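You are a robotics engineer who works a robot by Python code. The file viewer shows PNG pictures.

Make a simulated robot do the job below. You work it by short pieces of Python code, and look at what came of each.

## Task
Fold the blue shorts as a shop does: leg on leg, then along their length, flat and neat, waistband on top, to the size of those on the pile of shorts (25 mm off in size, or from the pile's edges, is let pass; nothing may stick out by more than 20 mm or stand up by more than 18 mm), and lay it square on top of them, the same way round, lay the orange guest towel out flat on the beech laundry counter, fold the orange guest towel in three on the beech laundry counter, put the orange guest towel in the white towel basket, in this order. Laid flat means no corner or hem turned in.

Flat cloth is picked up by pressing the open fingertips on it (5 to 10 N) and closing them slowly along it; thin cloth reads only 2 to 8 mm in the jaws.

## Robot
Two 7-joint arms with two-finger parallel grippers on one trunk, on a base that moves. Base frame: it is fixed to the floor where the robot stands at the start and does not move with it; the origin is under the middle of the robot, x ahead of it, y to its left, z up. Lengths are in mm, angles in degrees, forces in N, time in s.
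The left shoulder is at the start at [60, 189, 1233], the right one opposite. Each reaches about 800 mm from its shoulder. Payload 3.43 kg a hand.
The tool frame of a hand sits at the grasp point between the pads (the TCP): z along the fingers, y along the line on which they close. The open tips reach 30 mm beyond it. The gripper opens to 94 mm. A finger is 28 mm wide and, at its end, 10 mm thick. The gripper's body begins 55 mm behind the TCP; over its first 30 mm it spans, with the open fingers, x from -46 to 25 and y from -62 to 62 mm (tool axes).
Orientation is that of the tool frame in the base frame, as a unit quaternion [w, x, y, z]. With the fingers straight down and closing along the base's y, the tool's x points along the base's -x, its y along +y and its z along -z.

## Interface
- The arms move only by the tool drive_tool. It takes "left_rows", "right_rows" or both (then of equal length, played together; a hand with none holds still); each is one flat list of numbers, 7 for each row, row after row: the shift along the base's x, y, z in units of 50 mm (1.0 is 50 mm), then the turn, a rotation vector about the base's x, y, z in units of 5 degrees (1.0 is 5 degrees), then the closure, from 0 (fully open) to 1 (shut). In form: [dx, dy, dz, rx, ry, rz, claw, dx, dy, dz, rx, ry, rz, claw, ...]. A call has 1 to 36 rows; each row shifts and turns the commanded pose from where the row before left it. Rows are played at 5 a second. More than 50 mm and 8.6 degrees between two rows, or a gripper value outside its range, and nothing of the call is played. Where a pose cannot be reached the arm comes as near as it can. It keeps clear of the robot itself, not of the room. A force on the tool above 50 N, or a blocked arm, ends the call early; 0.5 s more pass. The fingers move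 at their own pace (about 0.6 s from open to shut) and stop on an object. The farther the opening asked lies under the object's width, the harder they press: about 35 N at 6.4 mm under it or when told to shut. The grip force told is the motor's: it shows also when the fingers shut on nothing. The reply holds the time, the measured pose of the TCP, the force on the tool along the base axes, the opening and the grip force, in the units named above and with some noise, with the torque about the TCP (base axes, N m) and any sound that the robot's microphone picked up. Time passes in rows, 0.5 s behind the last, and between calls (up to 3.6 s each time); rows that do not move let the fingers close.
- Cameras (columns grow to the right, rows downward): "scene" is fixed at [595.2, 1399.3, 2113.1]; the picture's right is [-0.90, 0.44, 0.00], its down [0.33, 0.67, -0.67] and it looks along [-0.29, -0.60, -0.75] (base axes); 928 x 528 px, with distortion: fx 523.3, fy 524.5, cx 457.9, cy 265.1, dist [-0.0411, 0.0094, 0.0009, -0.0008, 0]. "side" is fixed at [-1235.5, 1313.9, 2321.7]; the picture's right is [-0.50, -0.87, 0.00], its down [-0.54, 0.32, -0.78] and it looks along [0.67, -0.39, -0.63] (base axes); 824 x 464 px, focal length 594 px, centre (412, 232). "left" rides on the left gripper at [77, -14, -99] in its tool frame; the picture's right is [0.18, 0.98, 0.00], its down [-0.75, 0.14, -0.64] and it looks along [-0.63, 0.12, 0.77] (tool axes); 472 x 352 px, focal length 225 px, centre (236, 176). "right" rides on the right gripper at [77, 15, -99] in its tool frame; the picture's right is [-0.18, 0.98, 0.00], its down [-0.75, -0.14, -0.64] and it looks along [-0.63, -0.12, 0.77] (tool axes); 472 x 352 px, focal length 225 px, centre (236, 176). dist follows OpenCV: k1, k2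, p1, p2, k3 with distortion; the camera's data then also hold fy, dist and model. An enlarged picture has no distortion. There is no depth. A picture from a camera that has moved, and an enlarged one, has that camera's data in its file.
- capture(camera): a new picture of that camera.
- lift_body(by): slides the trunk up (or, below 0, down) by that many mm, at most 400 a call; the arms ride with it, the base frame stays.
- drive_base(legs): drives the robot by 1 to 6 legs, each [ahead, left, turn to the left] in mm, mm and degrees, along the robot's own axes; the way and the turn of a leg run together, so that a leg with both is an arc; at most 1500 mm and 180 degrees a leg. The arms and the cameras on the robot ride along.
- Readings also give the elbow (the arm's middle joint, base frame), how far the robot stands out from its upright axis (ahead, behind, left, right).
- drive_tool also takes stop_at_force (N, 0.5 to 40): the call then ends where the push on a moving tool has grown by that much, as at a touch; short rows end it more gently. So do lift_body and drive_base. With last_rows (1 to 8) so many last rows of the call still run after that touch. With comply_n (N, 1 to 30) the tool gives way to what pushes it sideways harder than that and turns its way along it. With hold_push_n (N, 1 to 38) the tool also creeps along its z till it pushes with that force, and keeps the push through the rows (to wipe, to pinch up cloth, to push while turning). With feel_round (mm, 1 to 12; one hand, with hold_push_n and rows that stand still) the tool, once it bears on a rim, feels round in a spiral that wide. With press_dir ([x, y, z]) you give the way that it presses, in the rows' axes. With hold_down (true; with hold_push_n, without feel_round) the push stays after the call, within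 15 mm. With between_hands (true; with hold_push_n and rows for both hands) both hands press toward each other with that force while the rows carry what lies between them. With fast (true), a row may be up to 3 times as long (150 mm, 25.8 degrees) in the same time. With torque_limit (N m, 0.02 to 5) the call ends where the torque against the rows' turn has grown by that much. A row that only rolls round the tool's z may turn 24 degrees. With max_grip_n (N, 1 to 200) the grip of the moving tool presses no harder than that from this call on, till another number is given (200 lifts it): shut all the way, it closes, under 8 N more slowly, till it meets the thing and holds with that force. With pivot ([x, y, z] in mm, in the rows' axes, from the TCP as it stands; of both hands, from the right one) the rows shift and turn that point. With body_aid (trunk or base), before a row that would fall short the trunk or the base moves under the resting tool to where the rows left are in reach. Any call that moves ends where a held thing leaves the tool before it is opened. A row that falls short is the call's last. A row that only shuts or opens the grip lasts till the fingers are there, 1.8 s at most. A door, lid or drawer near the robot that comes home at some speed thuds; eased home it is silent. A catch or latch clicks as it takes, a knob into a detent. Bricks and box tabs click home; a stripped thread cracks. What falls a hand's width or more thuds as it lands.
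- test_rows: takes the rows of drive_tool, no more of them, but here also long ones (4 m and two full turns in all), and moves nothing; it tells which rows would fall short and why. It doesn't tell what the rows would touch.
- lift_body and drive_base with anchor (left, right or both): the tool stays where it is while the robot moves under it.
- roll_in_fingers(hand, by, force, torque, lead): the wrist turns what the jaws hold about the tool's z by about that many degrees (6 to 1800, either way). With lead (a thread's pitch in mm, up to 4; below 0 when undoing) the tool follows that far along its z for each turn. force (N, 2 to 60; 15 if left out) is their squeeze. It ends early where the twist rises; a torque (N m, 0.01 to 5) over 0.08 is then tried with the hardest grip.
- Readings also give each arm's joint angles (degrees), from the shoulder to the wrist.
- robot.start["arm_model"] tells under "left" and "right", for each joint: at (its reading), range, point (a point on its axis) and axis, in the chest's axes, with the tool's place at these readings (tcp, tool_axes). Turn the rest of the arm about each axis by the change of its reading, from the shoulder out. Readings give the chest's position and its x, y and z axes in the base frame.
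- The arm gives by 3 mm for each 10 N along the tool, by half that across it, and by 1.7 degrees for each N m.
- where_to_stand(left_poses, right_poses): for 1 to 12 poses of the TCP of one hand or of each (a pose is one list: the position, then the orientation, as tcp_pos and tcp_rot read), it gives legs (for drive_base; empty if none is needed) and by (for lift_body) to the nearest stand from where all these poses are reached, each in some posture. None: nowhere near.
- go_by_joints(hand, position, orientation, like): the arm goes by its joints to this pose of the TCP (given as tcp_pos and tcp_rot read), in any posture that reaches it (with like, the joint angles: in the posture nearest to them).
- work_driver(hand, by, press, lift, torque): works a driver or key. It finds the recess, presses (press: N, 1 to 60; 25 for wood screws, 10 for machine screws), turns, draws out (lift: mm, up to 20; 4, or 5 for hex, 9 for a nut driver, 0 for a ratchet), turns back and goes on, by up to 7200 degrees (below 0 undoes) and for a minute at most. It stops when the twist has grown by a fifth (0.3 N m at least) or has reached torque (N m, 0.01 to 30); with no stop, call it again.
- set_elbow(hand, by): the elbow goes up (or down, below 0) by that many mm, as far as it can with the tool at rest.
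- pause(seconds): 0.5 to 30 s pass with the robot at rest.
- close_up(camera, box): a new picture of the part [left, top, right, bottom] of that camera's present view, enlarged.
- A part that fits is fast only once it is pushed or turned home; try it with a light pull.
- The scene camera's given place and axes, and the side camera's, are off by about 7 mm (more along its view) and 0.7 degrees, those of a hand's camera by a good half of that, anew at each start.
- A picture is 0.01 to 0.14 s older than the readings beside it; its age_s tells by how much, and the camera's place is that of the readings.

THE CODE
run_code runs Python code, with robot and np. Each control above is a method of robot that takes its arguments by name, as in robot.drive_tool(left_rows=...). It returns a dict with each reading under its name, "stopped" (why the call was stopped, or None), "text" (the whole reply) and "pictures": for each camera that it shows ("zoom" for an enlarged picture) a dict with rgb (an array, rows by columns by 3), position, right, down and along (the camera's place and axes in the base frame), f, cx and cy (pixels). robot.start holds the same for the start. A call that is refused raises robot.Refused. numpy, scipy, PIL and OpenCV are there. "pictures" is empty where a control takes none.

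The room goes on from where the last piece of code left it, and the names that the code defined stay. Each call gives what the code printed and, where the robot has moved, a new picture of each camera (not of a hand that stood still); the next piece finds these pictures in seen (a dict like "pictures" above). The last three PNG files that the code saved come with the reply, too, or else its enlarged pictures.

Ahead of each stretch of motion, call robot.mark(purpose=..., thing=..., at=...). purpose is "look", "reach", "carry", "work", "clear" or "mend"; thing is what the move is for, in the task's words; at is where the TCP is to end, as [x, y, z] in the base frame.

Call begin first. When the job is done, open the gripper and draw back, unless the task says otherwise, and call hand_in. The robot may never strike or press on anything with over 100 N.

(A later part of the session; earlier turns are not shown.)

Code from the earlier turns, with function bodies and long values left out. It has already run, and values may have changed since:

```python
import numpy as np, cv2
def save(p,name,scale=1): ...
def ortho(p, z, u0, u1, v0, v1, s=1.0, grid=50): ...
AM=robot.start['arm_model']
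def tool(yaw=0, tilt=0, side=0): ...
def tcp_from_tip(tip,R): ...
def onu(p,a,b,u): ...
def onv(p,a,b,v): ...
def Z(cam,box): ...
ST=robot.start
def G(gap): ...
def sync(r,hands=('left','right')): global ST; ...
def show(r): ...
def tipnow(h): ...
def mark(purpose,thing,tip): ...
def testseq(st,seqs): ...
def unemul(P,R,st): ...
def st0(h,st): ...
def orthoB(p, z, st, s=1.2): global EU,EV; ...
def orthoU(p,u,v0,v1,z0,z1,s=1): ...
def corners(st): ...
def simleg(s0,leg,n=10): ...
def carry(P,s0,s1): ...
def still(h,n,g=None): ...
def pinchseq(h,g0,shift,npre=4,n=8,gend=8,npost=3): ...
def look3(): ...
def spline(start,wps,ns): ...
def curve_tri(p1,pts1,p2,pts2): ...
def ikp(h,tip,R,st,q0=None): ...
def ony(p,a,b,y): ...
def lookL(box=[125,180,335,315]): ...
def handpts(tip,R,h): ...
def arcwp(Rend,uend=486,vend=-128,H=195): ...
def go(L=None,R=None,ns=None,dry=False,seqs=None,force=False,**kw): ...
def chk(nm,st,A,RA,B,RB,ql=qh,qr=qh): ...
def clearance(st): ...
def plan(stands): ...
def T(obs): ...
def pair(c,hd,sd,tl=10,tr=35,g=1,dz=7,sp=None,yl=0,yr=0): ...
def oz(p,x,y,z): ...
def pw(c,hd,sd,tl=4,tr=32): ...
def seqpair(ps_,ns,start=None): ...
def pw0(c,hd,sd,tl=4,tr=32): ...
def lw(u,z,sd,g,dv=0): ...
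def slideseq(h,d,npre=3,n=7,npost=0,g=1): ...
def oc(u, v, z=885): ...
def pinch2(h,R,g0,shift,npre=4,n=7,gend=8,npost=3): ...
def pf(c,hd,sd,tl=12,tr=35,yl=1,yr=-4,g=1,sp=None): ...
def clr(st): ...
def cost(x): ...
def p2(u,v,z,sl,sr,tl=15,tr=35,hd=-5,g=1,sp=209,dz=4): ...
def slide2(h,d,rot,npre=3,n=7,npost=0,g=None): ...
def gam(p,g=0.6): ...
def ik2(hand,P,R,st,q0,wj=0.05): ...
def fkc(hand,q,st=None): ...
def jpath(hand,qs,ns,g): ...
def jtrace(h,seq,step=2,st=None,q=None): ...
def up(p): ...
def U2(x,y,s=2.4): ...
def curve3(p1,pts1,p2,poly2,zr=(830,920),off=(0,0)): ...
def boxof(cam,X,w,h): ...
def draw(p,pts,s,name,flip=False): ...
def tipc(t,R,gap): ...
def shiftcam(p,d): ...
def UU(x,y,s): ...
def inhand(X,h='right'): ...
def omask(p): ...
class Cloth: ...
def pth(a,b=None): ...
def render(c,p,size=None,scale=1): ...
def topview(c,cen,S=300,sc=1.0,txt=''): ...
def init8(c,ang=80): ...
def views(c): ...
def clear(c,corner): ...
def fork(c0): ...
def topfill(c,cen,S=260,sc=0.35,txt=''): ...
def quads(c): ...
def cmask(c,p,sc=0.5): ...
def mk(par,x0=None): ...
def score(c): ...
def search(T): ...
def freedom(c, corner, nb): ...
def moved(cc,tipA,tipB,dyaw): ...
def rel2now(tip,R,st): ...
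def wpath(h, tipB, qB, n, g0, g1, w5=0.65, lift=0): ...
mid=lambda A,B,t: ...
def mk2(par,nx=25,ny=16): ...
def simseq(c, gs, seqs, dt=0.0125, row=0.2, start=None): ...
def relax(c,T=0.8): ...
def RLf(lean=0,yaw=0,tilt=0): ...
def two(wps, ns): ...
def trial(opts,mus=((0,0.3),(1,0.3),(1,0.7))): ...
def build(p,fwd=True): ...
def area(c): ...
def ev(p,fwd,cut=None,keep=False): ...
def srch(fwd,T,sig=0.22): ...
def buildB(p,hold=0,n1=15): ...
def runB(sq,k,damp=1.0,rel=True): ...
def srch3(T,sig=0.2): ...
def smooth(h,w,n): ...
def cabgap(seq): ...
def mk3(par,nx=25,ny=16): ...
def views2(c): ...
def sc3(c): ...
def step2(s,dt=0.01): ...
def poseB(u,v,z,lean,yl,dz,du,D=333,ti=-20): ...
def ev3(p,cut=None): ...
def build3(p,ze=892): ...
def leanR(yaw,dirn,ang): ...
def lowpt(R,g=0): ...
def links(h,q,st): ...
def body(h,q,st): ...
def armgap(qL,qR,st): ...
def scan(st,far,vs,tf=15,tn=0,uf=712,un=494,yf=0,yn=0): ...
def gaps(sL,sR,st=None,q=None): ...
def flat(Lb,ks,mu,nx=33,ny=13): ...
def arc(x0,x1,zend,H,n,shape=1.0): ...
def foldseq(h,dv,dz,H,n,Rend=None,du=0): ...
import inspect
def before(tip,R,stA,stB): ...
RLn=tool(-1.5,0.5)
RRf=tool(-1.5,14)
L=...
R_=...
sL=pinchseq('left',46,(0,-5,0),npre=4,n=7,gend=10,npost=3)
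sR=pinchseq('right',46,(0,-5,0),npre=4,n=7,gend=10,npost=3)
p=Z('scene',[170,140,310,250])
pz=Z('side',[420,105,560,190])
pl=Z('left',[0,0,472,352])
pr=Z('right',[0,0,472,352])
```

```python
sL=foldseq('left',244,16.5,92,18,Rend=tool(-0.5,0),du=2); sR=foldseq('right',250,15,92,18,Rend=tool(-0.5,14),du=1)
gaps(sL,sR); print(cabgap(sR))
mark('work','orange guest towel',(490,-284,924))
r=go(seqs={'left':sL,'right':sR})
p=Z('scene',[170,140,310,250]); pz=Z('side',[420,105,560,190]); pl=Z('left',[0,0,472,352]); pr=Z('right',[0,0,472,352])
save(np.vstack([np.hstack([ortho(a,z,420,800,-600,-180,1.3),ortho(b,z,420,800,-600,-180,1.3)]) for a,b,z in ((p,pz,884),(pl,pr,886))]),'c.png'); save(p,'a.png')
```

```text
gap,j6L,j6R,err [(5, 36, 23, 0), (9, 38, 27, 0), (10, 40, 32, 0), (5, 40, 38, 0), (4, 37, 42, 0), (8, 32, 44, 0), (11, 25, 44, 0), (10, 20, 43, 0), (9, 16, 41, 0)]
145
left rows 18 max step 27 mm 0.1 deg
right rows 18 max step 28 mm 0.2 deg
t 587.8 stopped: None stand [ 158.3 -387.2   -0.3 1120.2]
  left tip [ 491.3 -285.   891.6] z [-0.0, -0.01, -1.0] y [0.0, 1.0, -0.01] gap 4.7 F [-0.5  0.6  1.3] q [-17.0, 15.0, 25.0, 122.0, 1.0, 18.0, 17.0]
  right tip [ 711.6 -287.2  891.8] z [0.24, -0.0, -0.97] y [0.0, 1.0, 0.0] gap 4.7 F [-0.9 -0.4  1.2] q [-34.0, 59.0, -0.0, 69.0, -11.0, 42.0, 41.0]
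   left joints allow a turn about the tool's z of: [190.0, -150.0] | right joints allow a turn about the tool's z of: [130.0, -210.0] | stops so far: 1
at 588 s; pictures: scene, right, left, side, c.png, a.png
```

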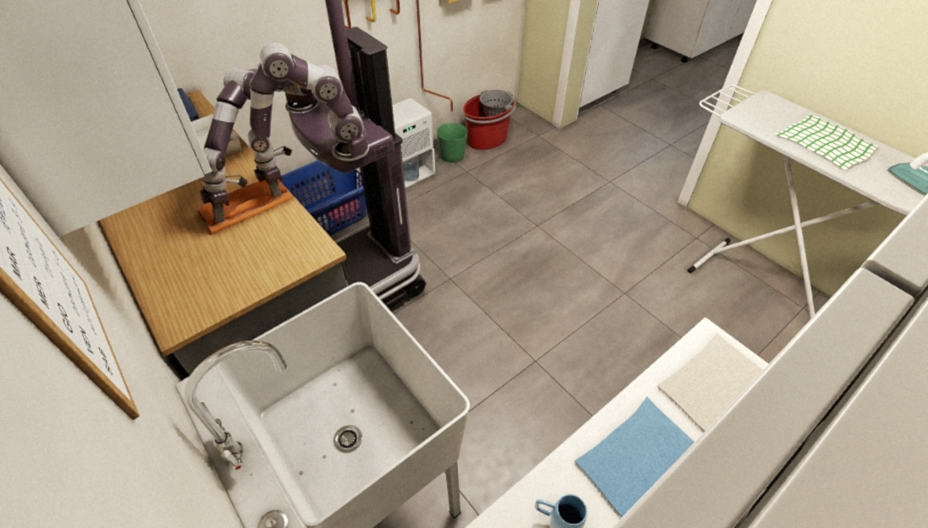

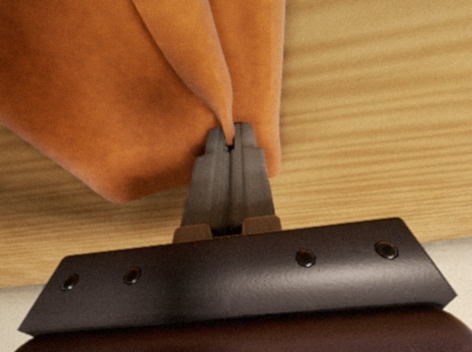

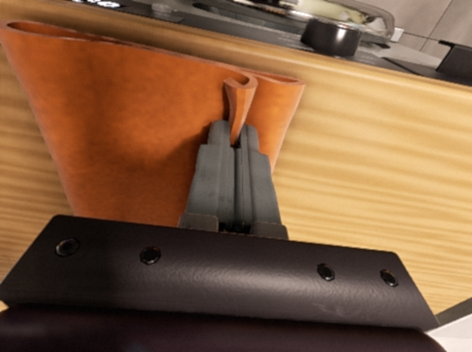

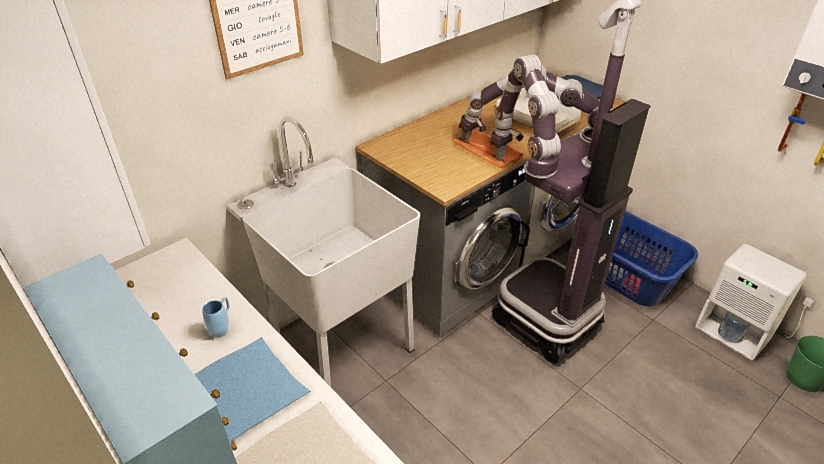

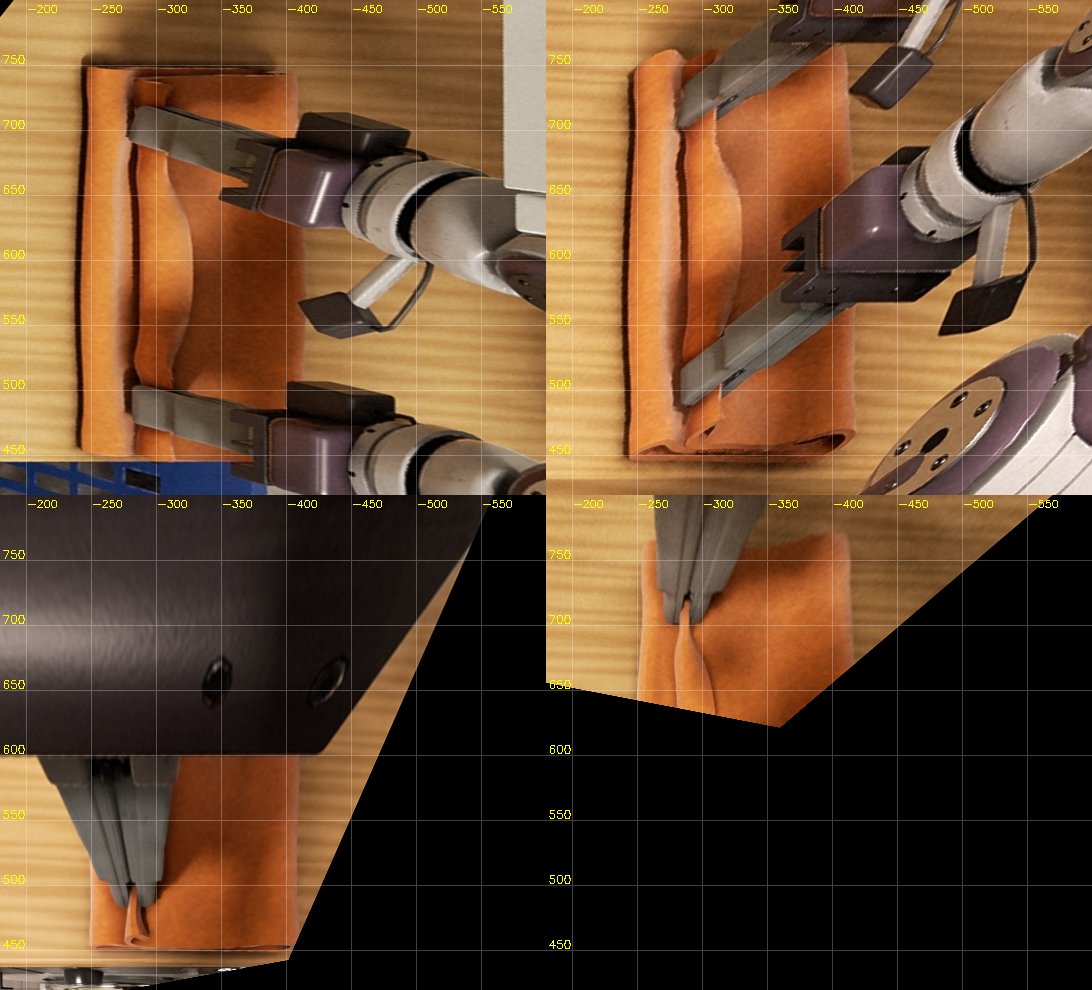

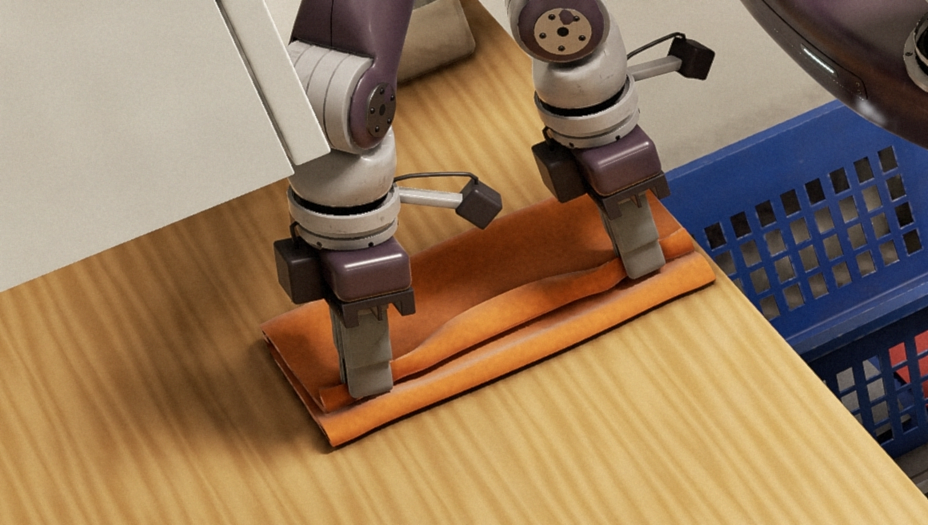

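```python
RL=tipnow('left')[1]; RR=tipnow('right')[1]
RL=tool(-0.5,0); RR=tool(-0.5,14)
L=[((491,-286,897),RL,G(26)),((491,-268,899.5),RL,G(26)),((491,-243,906),RL,G(30)),((491,-238,950),RL,G(56))]
R_=[((711.5,-288,898),RR,G(26)),((711.5,-270,900.5),RR,G(26)),((711.5,-245,907),RR,G(30)),((709,-241,950),RR,G(56))]
sL=spline(tipnow('left'),L,[4,3,3,4]); sR=spline(tipnow('right'),R_,[4,3,3,4])
gaps(sL,sR); print(cabgap(sR))
mark('clear','orange guest towel',(491,-238,980))
r=go(seqs={'left':sL,'right':sR})
p=Z('scene',[170,140,310,250]); pz=Z('side',[420,105,560,190]); pl=Z('left',[0,0,472,352]); pr=Z('right',[0,0,472,352])
save(np.vstack([np.hstack([ortho(a,z,420,800,-500,-120,1.3),ortho(b,z,420,800,-500,-120,1.3)]) for a,b,z in ((p,pz,886),(pl,pr,888))]),'c.png'); save(p,'a.png'); save(Z('side',[470,135,530,175]),'b.png')
```

```text
gap,j6L,j6R,err [(9, 18, 41, 0), (9, 19, 42, 0), (9, 19, 43, 0), (9, 18, 46, 0), (10, 19, 49, 0), (11, 24, 52, 0), (8, 29, 52, 2)]
173
left rows 14 max step 14 mm 0.1 deg
right rows 14 max step 13 mm 0.1 deg
t 591.2 stopped: None stand [ 158.3 -387.2   -0.3 1120.1]
  left tip [ 491.1 -238.4  949.9] z [0.0, 0.0, -1.0] y [0.01, 1.0, 0.0] gap 55.8 F [-0.2  0.4  0.5] q [-8.0, 5.0, 20.0, 126.0, -0.0, 28.0, 9.0]
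  right tip [ 708.9 -241.1  949.5] z [0.24, -0.0, -0.97] y [0.01, 1.0, -0.0] gap 56.6 F [-0.7 -1.3 -1. ] q [-38.0, 61.0, -5.0, 59.0, -11.0, 55.0, 43.0]
   left joints allow a turn about the tool's z of: [180.0, -160.0] | right joints allow a turn about the tool's z of: [130.0, -210.0] | stops so far: 1
at 591 s; pictures: scene, right, left, side, c.png, a.png, b.png
```

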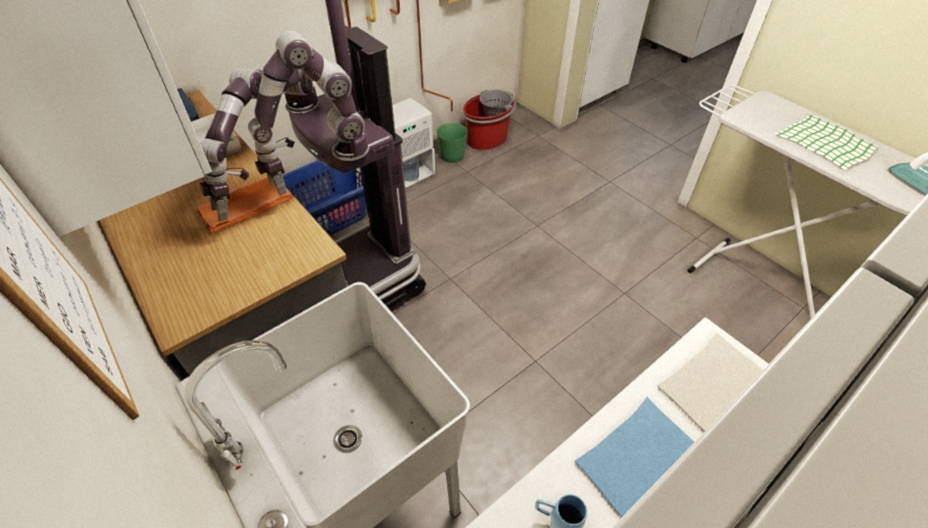

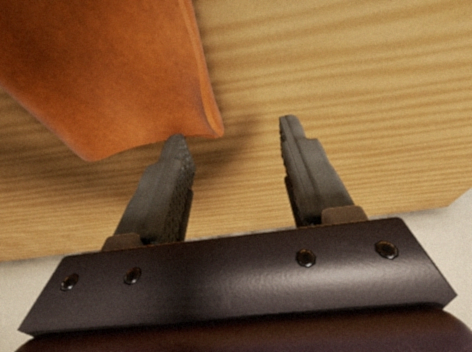

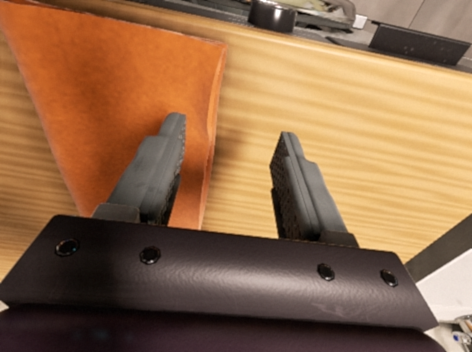

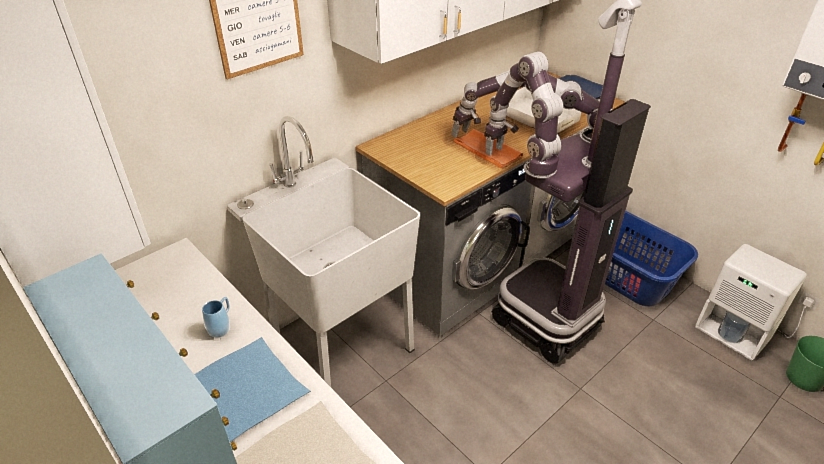

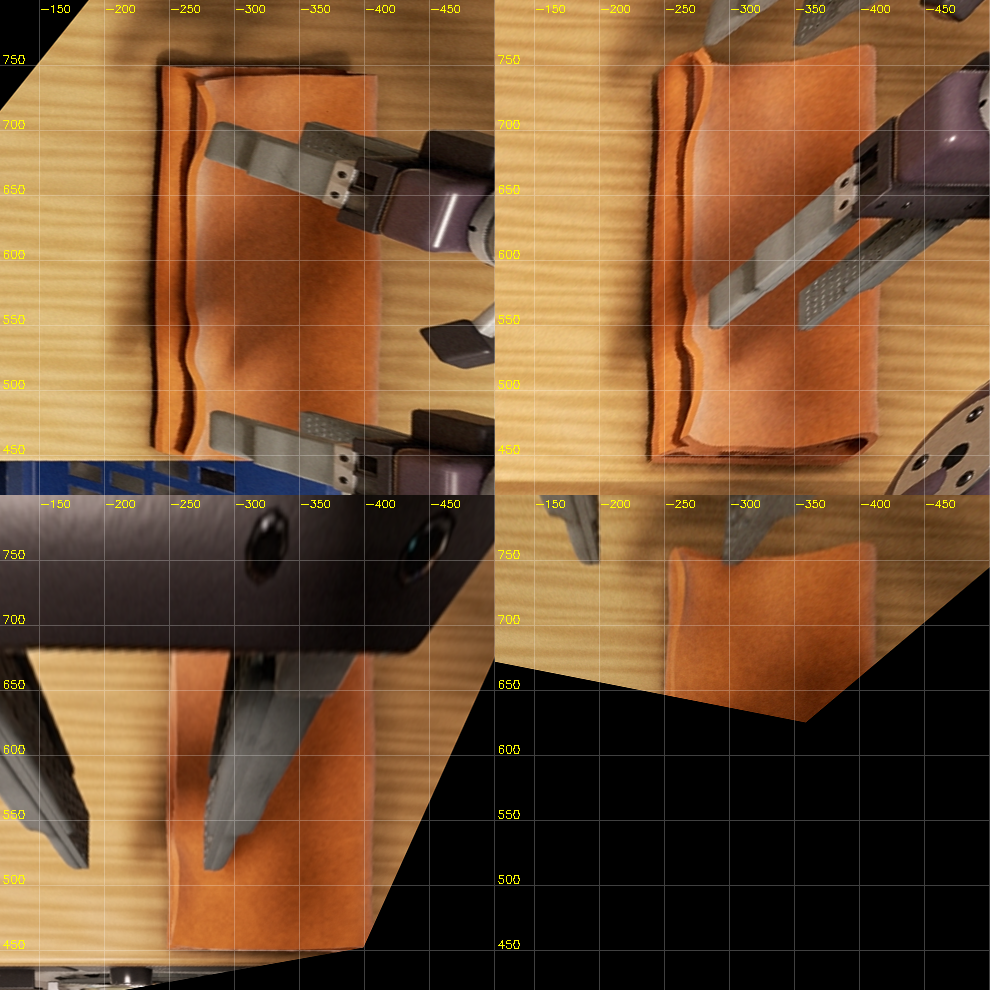

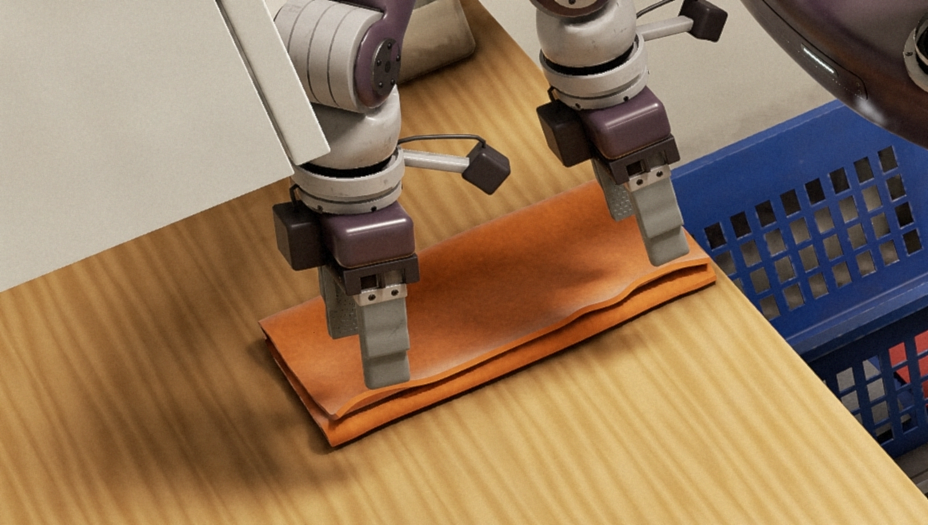

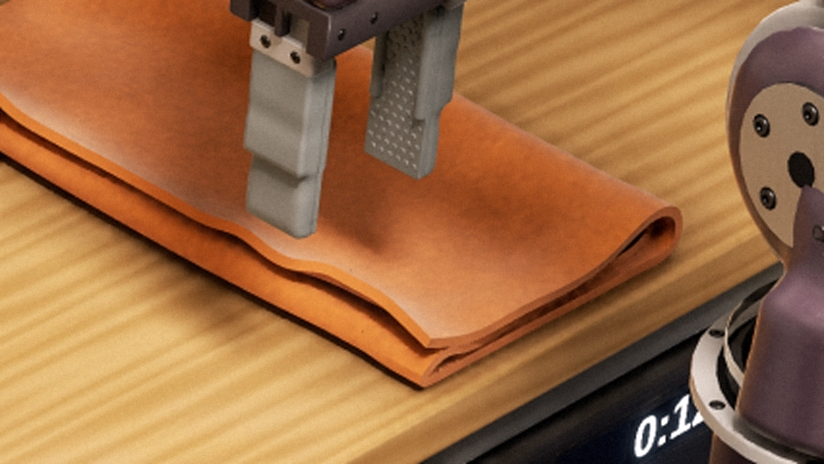

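```python
p1=Z('scene',[195,205,235,240]); p2=Z('side',[490,150,525,175]); p3=Z('side',[448,128,483,153]); p4=Z('scene',[262,172,302,207])
def rs(p,w=700): 
    im=p['rgb']; return cv2.resize(im,(w,int(im.shape[0]*w/im.shape[1])),interpolation=cv2.INTER_AREA)
for p in (p1,p2,p3,p4): print(p['rgb'].shape)
save(np.hstack([p1['rgb'],p4['rgb']]),'a.png'); save(np.hstack([p3['rgb'],p2['rgb']]),'b.png')
```

```text
(525, 928, 3)
(464, 824, 3)
(464, 824, 3)
(525, 928, 3)
at 591 s; pictures: a.png, b.png
```

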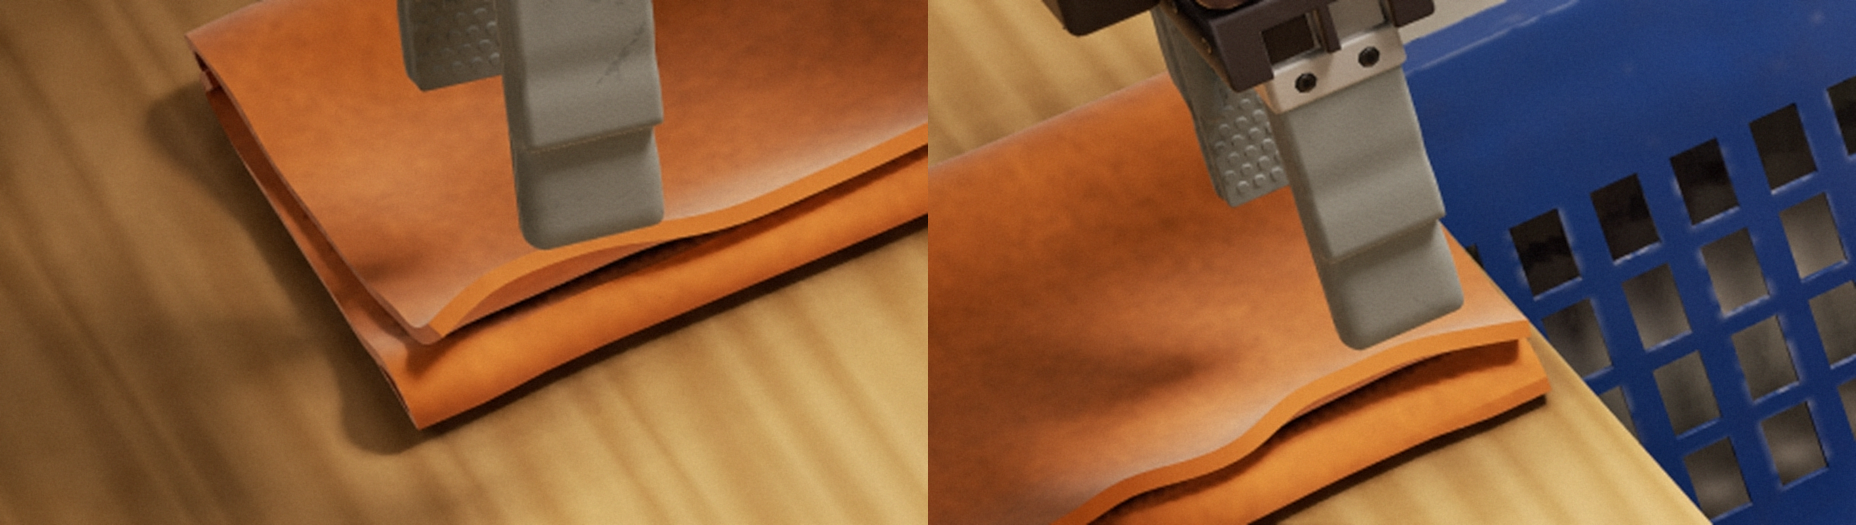

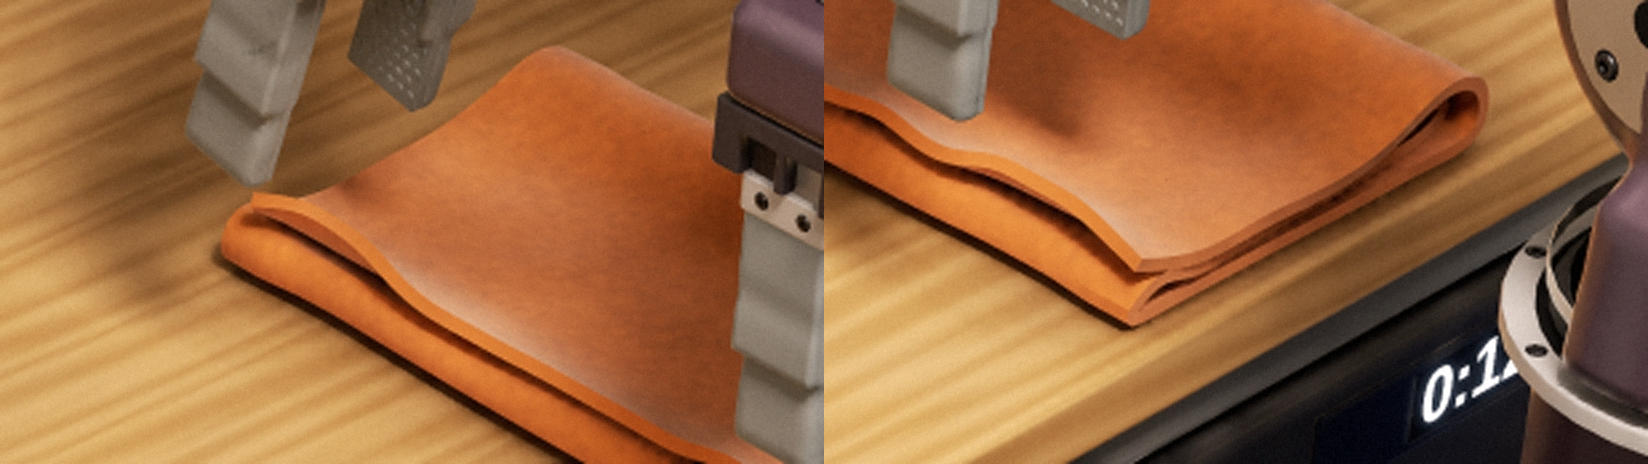

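```python
print('far corner top',T([(p1,430,323),(p3,253,194)]))
print('far bottom corner',T([(p1,418,428),(p3,222,255)]))
print('near corner top',T([(p4,1528-928,322),(p2,1143-824,260)]))
print('near bottom corner',T([(p4,1547-928,392),(p2,1133-824,326)]))
print('far arch',onv(p1,510,258,-258),onv(p3,330,215,-258))
print('near arch',onv(p4,1400-928,343,-254),onv(p2,1070-824,190,-254))
print('mid hem',onv(p1,850,158,-251),onv(p3,560,370,-251))
print('fold2 top near',onu(p2,1470-824,78,450),onu(p2,1470-824,150,450), onu(p2,1488-824,105,450),'far',onu(p3,550,47,747))
print('flat top near',onu(p2,1270-824,215,450),onu(p2,1270-824,262,450))
```

```text
far corner top (array([ 737. , -250.1,  907.6]), [0.2, 0.2])
far bottom corner (array([ 748.9, -251.1,  881.3]), [0.3, 0.3])
near corner top (array([ 451. , -249.6,  899.6]), [0.8, 0.8])
near bottom corner (array([ 451.6, -249.6,  877.8]), [0.6, 0.6])
far arch [ 715.  -258.   908.6] [ 713.2 -258.   908. ]
near arch [ 480.3 -254.   904.8] [ 482.  -254.   906.6]
mid hem [ 640.  -251.   901.1] [ 614.6 -251.   903.1]
fold2 top near [ 450.  -389.5  902.3] [ 450.  -394.5  876.2] [ 450.  -400.1  889. ] far [ 747.  -389.1  900.5]
flat top near [ 450.  -304.   892.5] [ 450.  -306.9  875.7]
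at 591 s; pictures: none, as the robot has not moved
```

```python
def scan2(st,poses,q0=None):
    qs={h:np.array(ST[h+'_joint angles'],float) for h in ('left','right')} if q0 is None else dict(q0); out=[]
    for (tl,Rl),(tr,Rr) in poses:
        e1,qs['left']=ik2('left',tcp_from_tip(tl,Rl),Rl,st,qs['left']); e2,qs['right']=ik2('right',tcp_from_tip(tr,Rr),Rr,st,qs['right'])
        cg=cabgap([(tcp_from_tip(tr,Rr),Rr,0)])
        out.append('e%d/%d gap%d j6 %d/%d j5 %d/%d'%(e1,e2,armgap(qs['left'],qs['right'],st),qs['left'][5],qs['right'][5],qs['left'][4],qs['right'][4]))
    print(np.round(st).astype(int).tolist(),' | '.join(out)); return qs
for v in (-387,-340,-300,-260):
  for tf,tn in ((14,0),(14,-4)):
    scan2((159,v,0,1120),[(((495,vv,z),tool(0,tn,s)),((705,vv,z),tool(0,tf,s))) for vv,z,s in ((-268,882,-9),(-250,880,-20),(-300,960,-10),(-330,1040,0))])
print(AM['right']['range'])
```

```text
[159, -387, 0, 1120] e0/0 gap3 j6 15/52 j5 35/-19 | e0/31 gap10 j6 23/52 j5 57/-28 | e0/8 gap1 j6 30/52 j5 19/-20 | e0/3 gap-14 j6 50/52 j5 0/-8
[159, -387, 0, 1120] e0/0 gap-5 j6 21/52 j5 26/-19 | e0/31 gap0 j6 27/52 j5 46/-28 | e0/8 gap-10 j6 35/52 j5 18/-20 | e0/3 gap-23 j6 52/52 j5 2/-8
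[159, -340, 0, 1120] e0/0 gap3 j6 15/45 j5 34/-21 | e0/16 gap8 j6 22/52 j5 64/-29 | e0/0 gap3 j6 29/51 j5 18/-20 | e0/0 gap-18 j6 51/50 j5 0/-7
[159, -340, 0, 1120] e0/0 gap-6 j6 21/45 j5 27/-21 | e0/16 gap-2 j6 25/52 j5 52/-29 | e0/0 gap-9 j6 35/51 j5 18/-20 | e2/0 gap-22 j6 52/50 j5 2/-7
[159, -300, 0, 1120] e0/0 gap3 j6 15/40 j5 31/-23 | e0/4 gap4 j6 20/52 j5 69/-30 | e0/0 gap3 j6 30/46 j5 17/-21 | e0/0 gap-21 j6 52/48 j5 0/-6
[159, -300, 0, 1120] e0/0 gap-5 j6 21/40 j5 27/-23 | e0/4 gap-4 j6 24/52 j5 56/-30 | e0/0 gap-9 j6 35/46 j5 18/-21 | e5/0 gap-21 j6 52/48 j5 2/-6
[159, -260, 0, 1120] e0/0 gap5 j6 17/35 j5 27/-24 | e0/0 gap2 j6 19/49 j5 70/-32 | e0/0 gap3 j6 31/42 j5 16/-21 | e1/0 gap-22 j6 52/46 j5 0/-5
[159, -260, 0, 1120] e0/0 gap-3 j6 22/35 j5 25/-24 | e0/0 gap-5 j6 23/49 j5 58/-32 | e0/0 gap-9 j6 36/42 j5 18/-21 | e10/0 gap-20 j6 52/46 j5 3/-5
[[-129.0, 129.0], [-18.0, 155.0], [-26.0, 95.0], [2.0, 147.0], [-164.0, 164.0], [-115.0, 55.0], [-172.0, 172.0]]
at 591 s; pictures: none, as the robot has not moved
```

```python
pb=Z('side',[500,80,600,140]); save(pb,'a.png'); pb2=Z('scene',[175,90,265,170]); save(pb2,'b.png')
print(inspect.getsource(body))
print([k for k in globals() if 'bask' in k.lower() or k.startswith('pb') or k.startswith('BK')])
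```

```text
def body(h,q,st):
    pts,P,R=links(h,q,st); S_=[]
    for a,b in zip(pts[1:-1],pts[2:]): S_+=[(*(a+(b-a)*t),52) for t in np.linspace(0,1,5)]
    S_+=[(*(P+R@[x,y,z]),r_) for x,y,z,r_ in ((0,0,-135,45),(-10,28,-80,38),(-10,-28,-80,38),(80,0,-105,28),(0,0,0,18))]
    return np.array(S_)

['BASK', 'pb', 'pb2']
at 591 s; pictures: a.png, b.png
```

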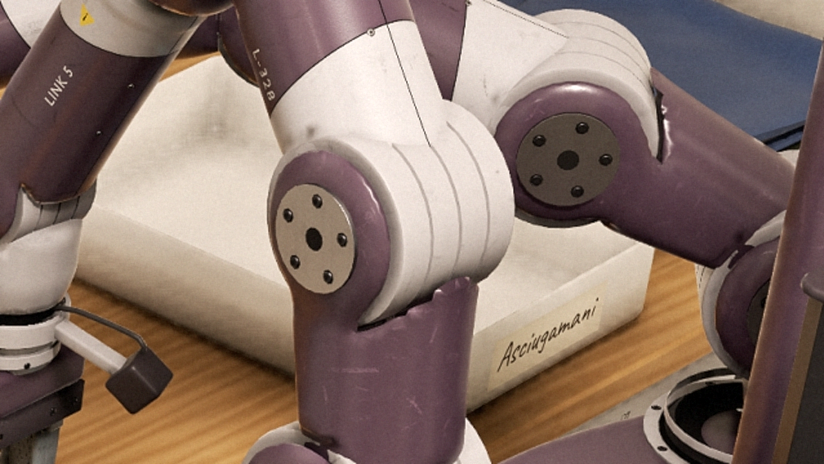

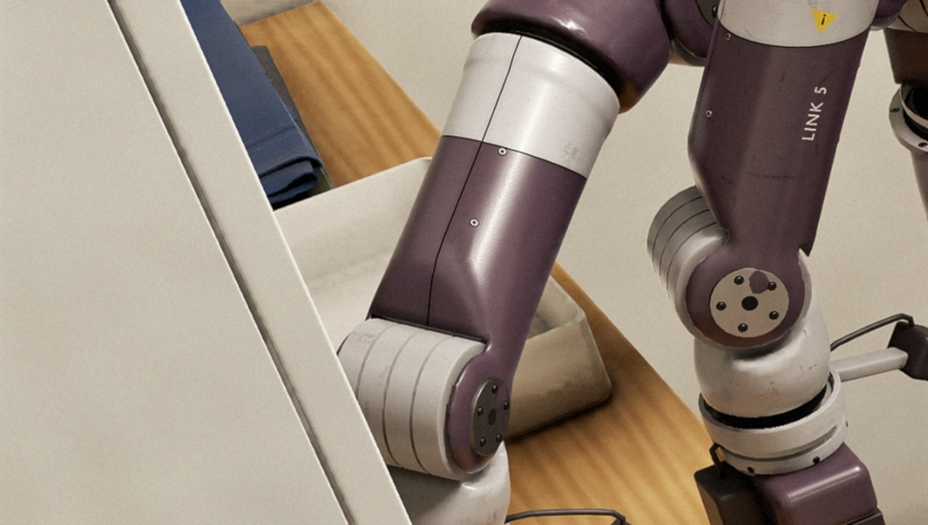

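```python
RL=tool(-0.5,0); RR=tool(-0.5,13)
mark('work','orange guest towel',(484,-252,918))
r=go(L=[((485,-250,922),RL,G(14)),((484,-252,894),RL,G(5))],R=[((717,-254,924),RR,G(14)),((719,-256,896),RR,G(5))],ns=[3,4])
r=go(seqs={'left':still('left',7),'right':still('right',7)},hold_push_n=12,press_dir=[0,0,-1])
mark('clear','orange guest towel',(488,-262,966))
r=go(L=[((484,-252,906),RL,G(8)),((488,-262,938),RL,G(64))],R=[((717,-256,907),RR,G(8)),((703,-265,938),tool(-0.5,15),G(64))],ns=[2,4])
p1=Z('scene',[195,205,235,240]); p2=Z('side',[490,150,525,175]); p3=Z('side',[448,128,483,153]); p4=Z('scene',[262,172,302,207])
save(np.hstack([p1['rgb'],p4['rgb']]),'a.png'); save(np.hstack([p3['rgb'],p2['rgb']]),'b.png')
p=Z('scene',[170,140,310,250]); pz=Z('side',[420,105,560,190]); pl=Z('left',[0,0,472,352]); pr=Z('right',[0,0,472,352])
save(np.vstack([np.hstack([ortho(a,z,420,800,-500,-120,1.3),ortho(b,z,420,800,-500,-120,1.3)]) for a,b,z in ((p,pz,886),(pl,pr,890))]),'c.png')
```

```text
left rows 7 max step 12 mm 0.1 deg
right rows 7 max step 12 mm 0.3 deg
t 593.6 stopped: None stand [ 158.3 -387.2   -0.3 1120.1]
  left tip [ 484.3 -252.3  894. ] z [-0.01, -0.0, -1.0] y [0.01, 1.0, -0.0] gap 4.7 F [-0.3  0.3  0.9] q [-11.0, 12.0, 26.0, 125.0, 0.0, 17.0, 11.0]
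  right tip [ 719.6 -256.2  896.5] z [0.23, -0.0, -0.97] y [0.02, 1.0, -0.0] gap 4.3 F [-0.5 -1.  -0.5] q [-36.0, 65.0, -3.0, 58.0, -10.0, 50.0, 42.0]
   left joints allow a turn about the tool's z of: [180.0, -160.0] | right joints allow a turn about the tool's z of: [130.0, -210.0] | stops so far: 1
left rows 7 max step 0 mm 0.0 deg
right rows 7 max step 0 mm 0.0 deg
t 595.5 stopped: None stand [ 158.3 -387.2   -0.3 1120.3]
  left tip [ 483.7 -252.5  883.7] z [-0.0, -0.0, -1.0] y [0.01, 1.0, -0.0] gap 4.7 F [-0.7 -0.2  8.9] q [-11.0, 14.0, 27.0, 124.0, 1.0, 15.0, 10.0]
  right tip [ 719.6 -257.   882.8] z [0.23, -0.01, -0.97] y [0.01, 1.0, -0.0] gap 4.7 F [-0.2 -3.  12.3] q [-36.0, 66.0, -2.0, 57.0, -11.0, 48.0, 43.0]
   left joints allow a turn about the tool's z of: [180.0, -160.0] | right joints allow a turn about the tool's z of: [130.0, -210.0] | stops so far: 1
left rows 6 max step 12 mm 0.1 deg
right rows 6 max step 13 mm 0.5 deg
t 597.1 stopped: None stand [ 158.3 -387.2   -0.3 1120.2]
  left tip [ 488.1 -261.4  934.7] z [0.0, -0.0, -1.0] y [0.01, 1.0, -0.0] gap 64.0 F [-0.1  0.6  0.6] q [-13.0, 7.0, 22.0, 125.0, 0.0, 25.0, 13.0]
  right tip [ 702.6 -264.6  931.6] z [0.25, 0.0, -0.97] y [0.0, 1.0, 0.01] gap 64.0 F [-0.8 -1.3 -0.8] q [-36.0, 55.0, -1.0, 67.0, -11.0, 47.0, 43.0]
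   left joints allow a turn about the tool's z of: [180.0, -160.0] | right joints allow a turn about the tool's z of: [120.0, -210.0] | stops so far: 1
at 597 s; pictures: scene, right, left, side, a.png, b.png, c.png
```

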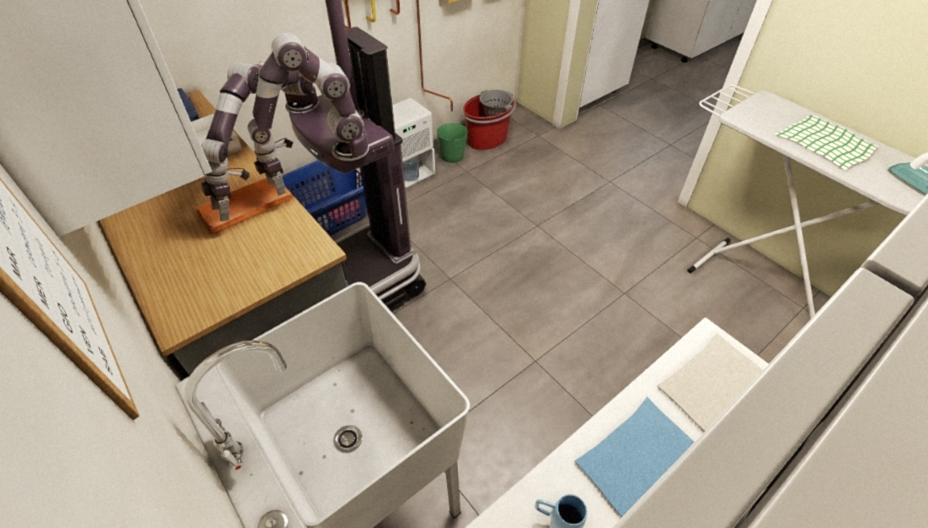

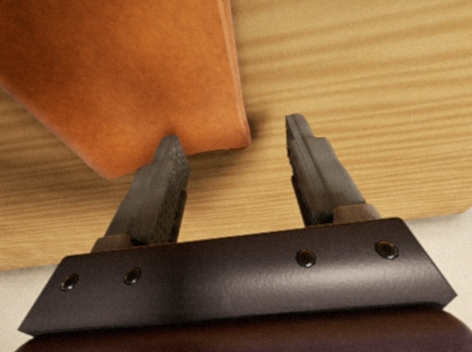

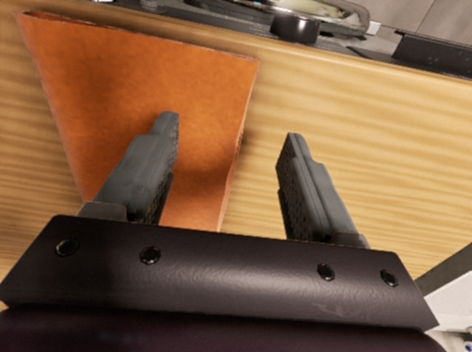

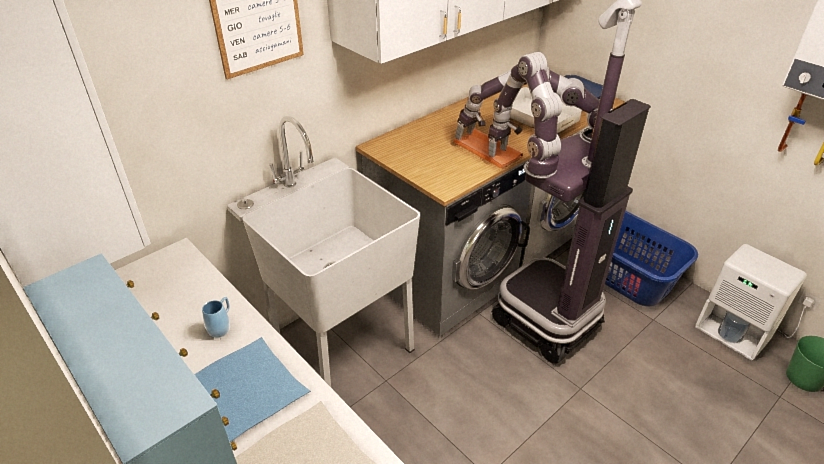

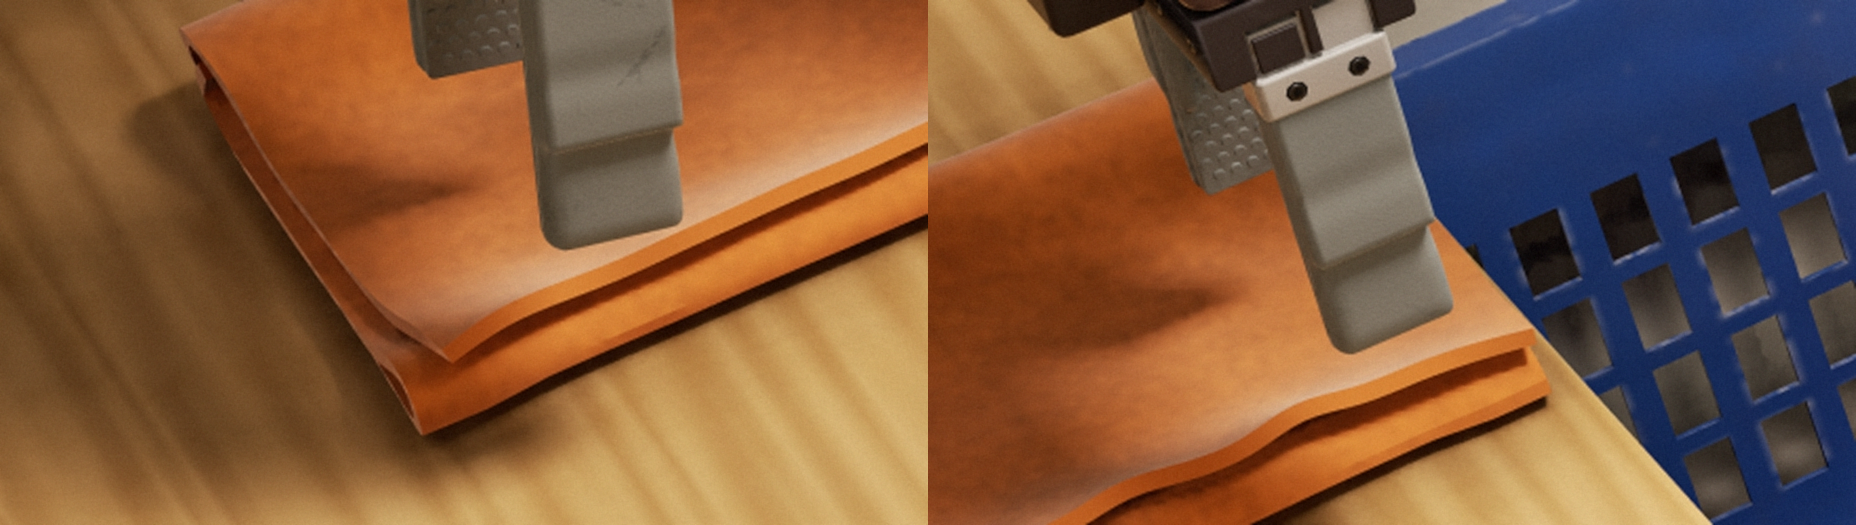

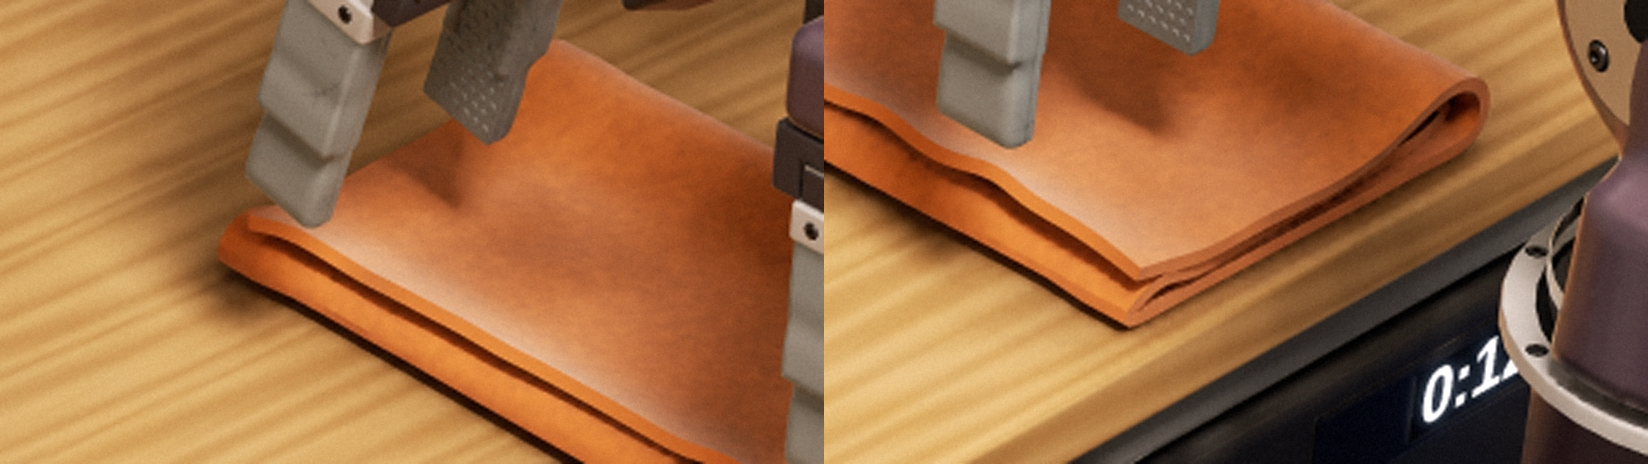

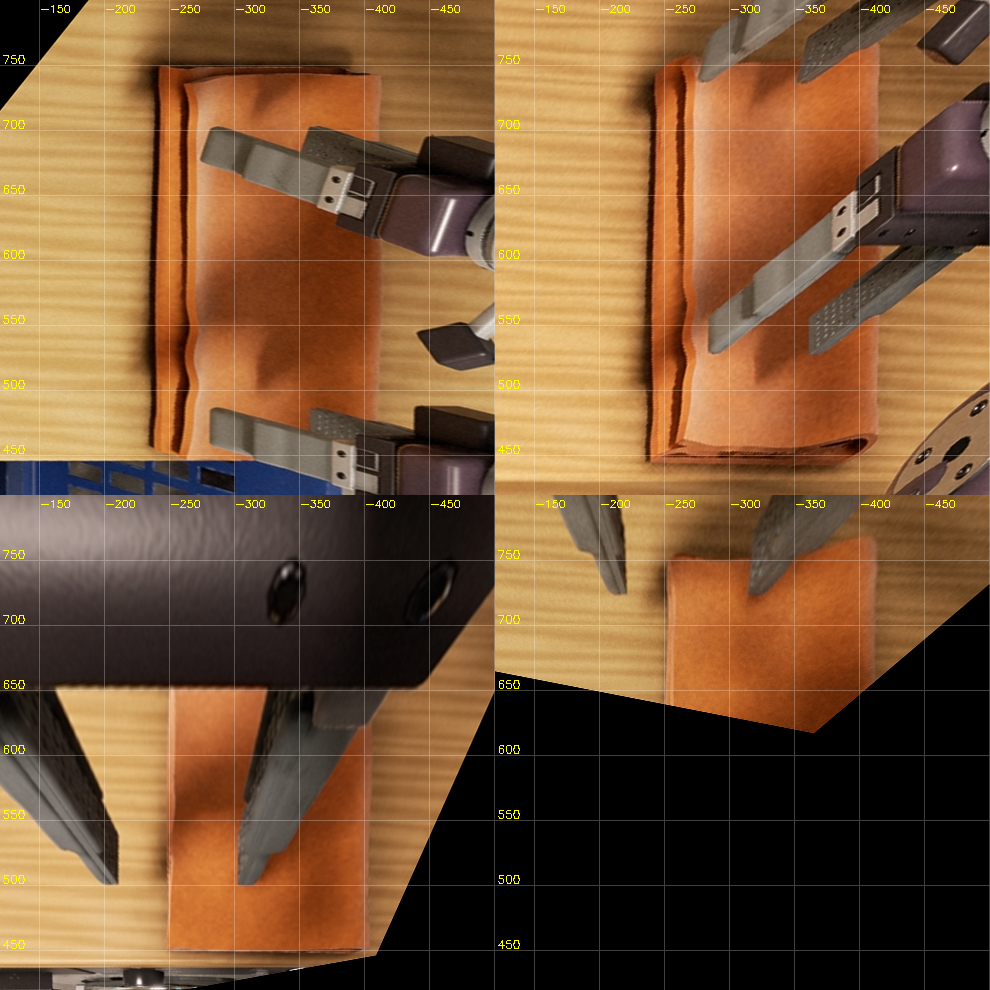

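```python
def cab2(h,q,st):
    S_=body(h,q,st); return min((np.hypot(np.maximum(705-S_[:,0],0),np.maximum(1400-S_[:,2],0))-S_[:,3]).min(),1e9)
def scan3(st,poses,q0=None):
    qs={h:np.array(ST[h+'_joint angles'],float) for h in ('left','right')} if q0 is None else dict(q0); out=[]
    for (tl,Rl),(tr,Rr) in poses:
        e1,qs['left']=ik2('left',tcp_from_tip(tl,Rl),Rl,st,qs['left']); e2,qs['right']=ik2('right',tcp_from_tip(tr,Rr),Rr,st,qs['right'])
        out.append('e%d/%d g%d j6 %d/%d c%d'%(e1,e2,armgap(qs['left'],qs['right'],st),qs['left'][5],qs['right'][5],cab2('right',qs['right'],st)))
    print(np.round(st).astype(int).tolist(),' | '.join(out)); return qs
PP=lambda du,vv,z,s,tn=2,tf=16:(((490+du,vv,z),tool(0,tn,s)),((703+du,vv,z),tool(0,tf,s)))
for v in (-320,-295):
    scan3((159,v,0,1120),[PP(0,-264,882,-8),PP(0,-260,883,-15),PP(10,-300,950,-8),PP(25,-380,1000,-3),PP(35,-440,1000,-3)])
for zt in (1180,1210,1240):
    scan3((159,-300,0,zt),[PP(35,-440,1090,-3)])
    scan3((159,-588,0,zt),[PP(35,-728,1090,-3),PP(52,-800,1085,-12),PP(52,-815,1030,-15),PP(52,-770,985,-10),PP(52,-720,930,-3),PP(52,-712,895,0)])
```

```text
[159, -320, 0, 1120] e0/0 g6 j6 12/39 c192 | e0/0 g7 j6 15/48 c202 | e0/0 g6 j6 26/44 c156 | e0/0 g-13 j6 44/41 c115 | e0/0 g-18 j6 49/40 c109
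[159, -295, 0, 1120] e0/0 g6 j6 12/36 c186 | e0/0 g6 j6 14/45 c195 | e0/0 g6 j6 27/41 c153 | e0/0 g-14 j6 46/40 c114 | e0/0 g-18 j6 51/39 c109
[159, -300, 0, 1180] e2/0 g-27 j6 52/44 c38
[159, -588, 0, 1180] e2/0 g-27 j6 52/44 c38 | e0/0 g-32 j6 51/45 c37 | e0/0 g-11 j6 40/37 c75 | e0/0 g-4 j6 35/32 c96 | e0/0 g-2 j6 31/25 c116 | e0/0 g-4 j6 29/20 c128
[159, -300, 0, 1210] e0/0 g-18 j6 51/39 c37
[159, -588, 0, 1210] e0/0 g-18 j6 51/39 c37 | e0/0 g-21 j6 48/41 c33 | e0/0 g-2 j6 38/34 c69 | e0/0 g1 j6 33/28 c87 | e0/0 g0 j6 29/22 c106 | e0/0 g-4 j6 29/18 c119
[159, -300, 0, 1240] e0/0 g-8 j6 46/34 c34
[159, -588, 0, 1240] e0/0 g-8 j6 46/34 c34 | e0/0 g-11 j6 44/36 c30 | e0/0 g0 j6 34/30 c62 | e0/0 g0 j6 30/25 c79 | e0/0 g-3 j6 26/19 c97 | e0/0 g-8 j6 26/15 c113
at 597 s; pictures: none, as the robot has not moved
```

```python
mark('reach','orange guest towel',(490,-262,912))
legs=plan([(159,-310,0,1120)])
r=robot.drive_base(legs=[[float(x) for x in l] for l in legs],anchor='both'); sync(r); show(r)
p=Z('scene',[170,140,310,250]); pz=Z('side',[420,105,560,190]); pl=Z('left',[0,0,472,352]); pr=Z('right',[0,0,472,352])
save(np.vstack([np.hstack([ortho(a,z,420,800,-500,-120,1.3),ortho(b,z,420,800,-500,-120,1.3)]) for a,b,z in ((p,pz,884),(pl,pr,892))]),'c.png')
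```

```text
[ 0. 77.  0.] ('door1', 24) end ('door1', 24)
t 599.4 stopped: None stand [ 156.6 -308.9   -0.1 1120.3]
  left tip [ 487.9 -261.9  934.3] z [0.0, 0.0, -1.0] y [0.01, 1.0, 0.0] gap 64.0 F [-0.3  0.4  0.7] q [-28.0, 11.0, 21.0, 120.0, -0.0, 28.0, 28.0]
  right tip [ 702.3 -265.4  931.6] z [0.25, -0.0, -0.97] y [0.01, 1.0, 0.0] gap 64.0 F [-0.7 -1.1 -0.9] q [-29.0, 45.0, 4.0, 81.0, -12.0, 37.0, 38.0]
   stops so far: 1
at 599 s; pictures: scene, side, c.png
```

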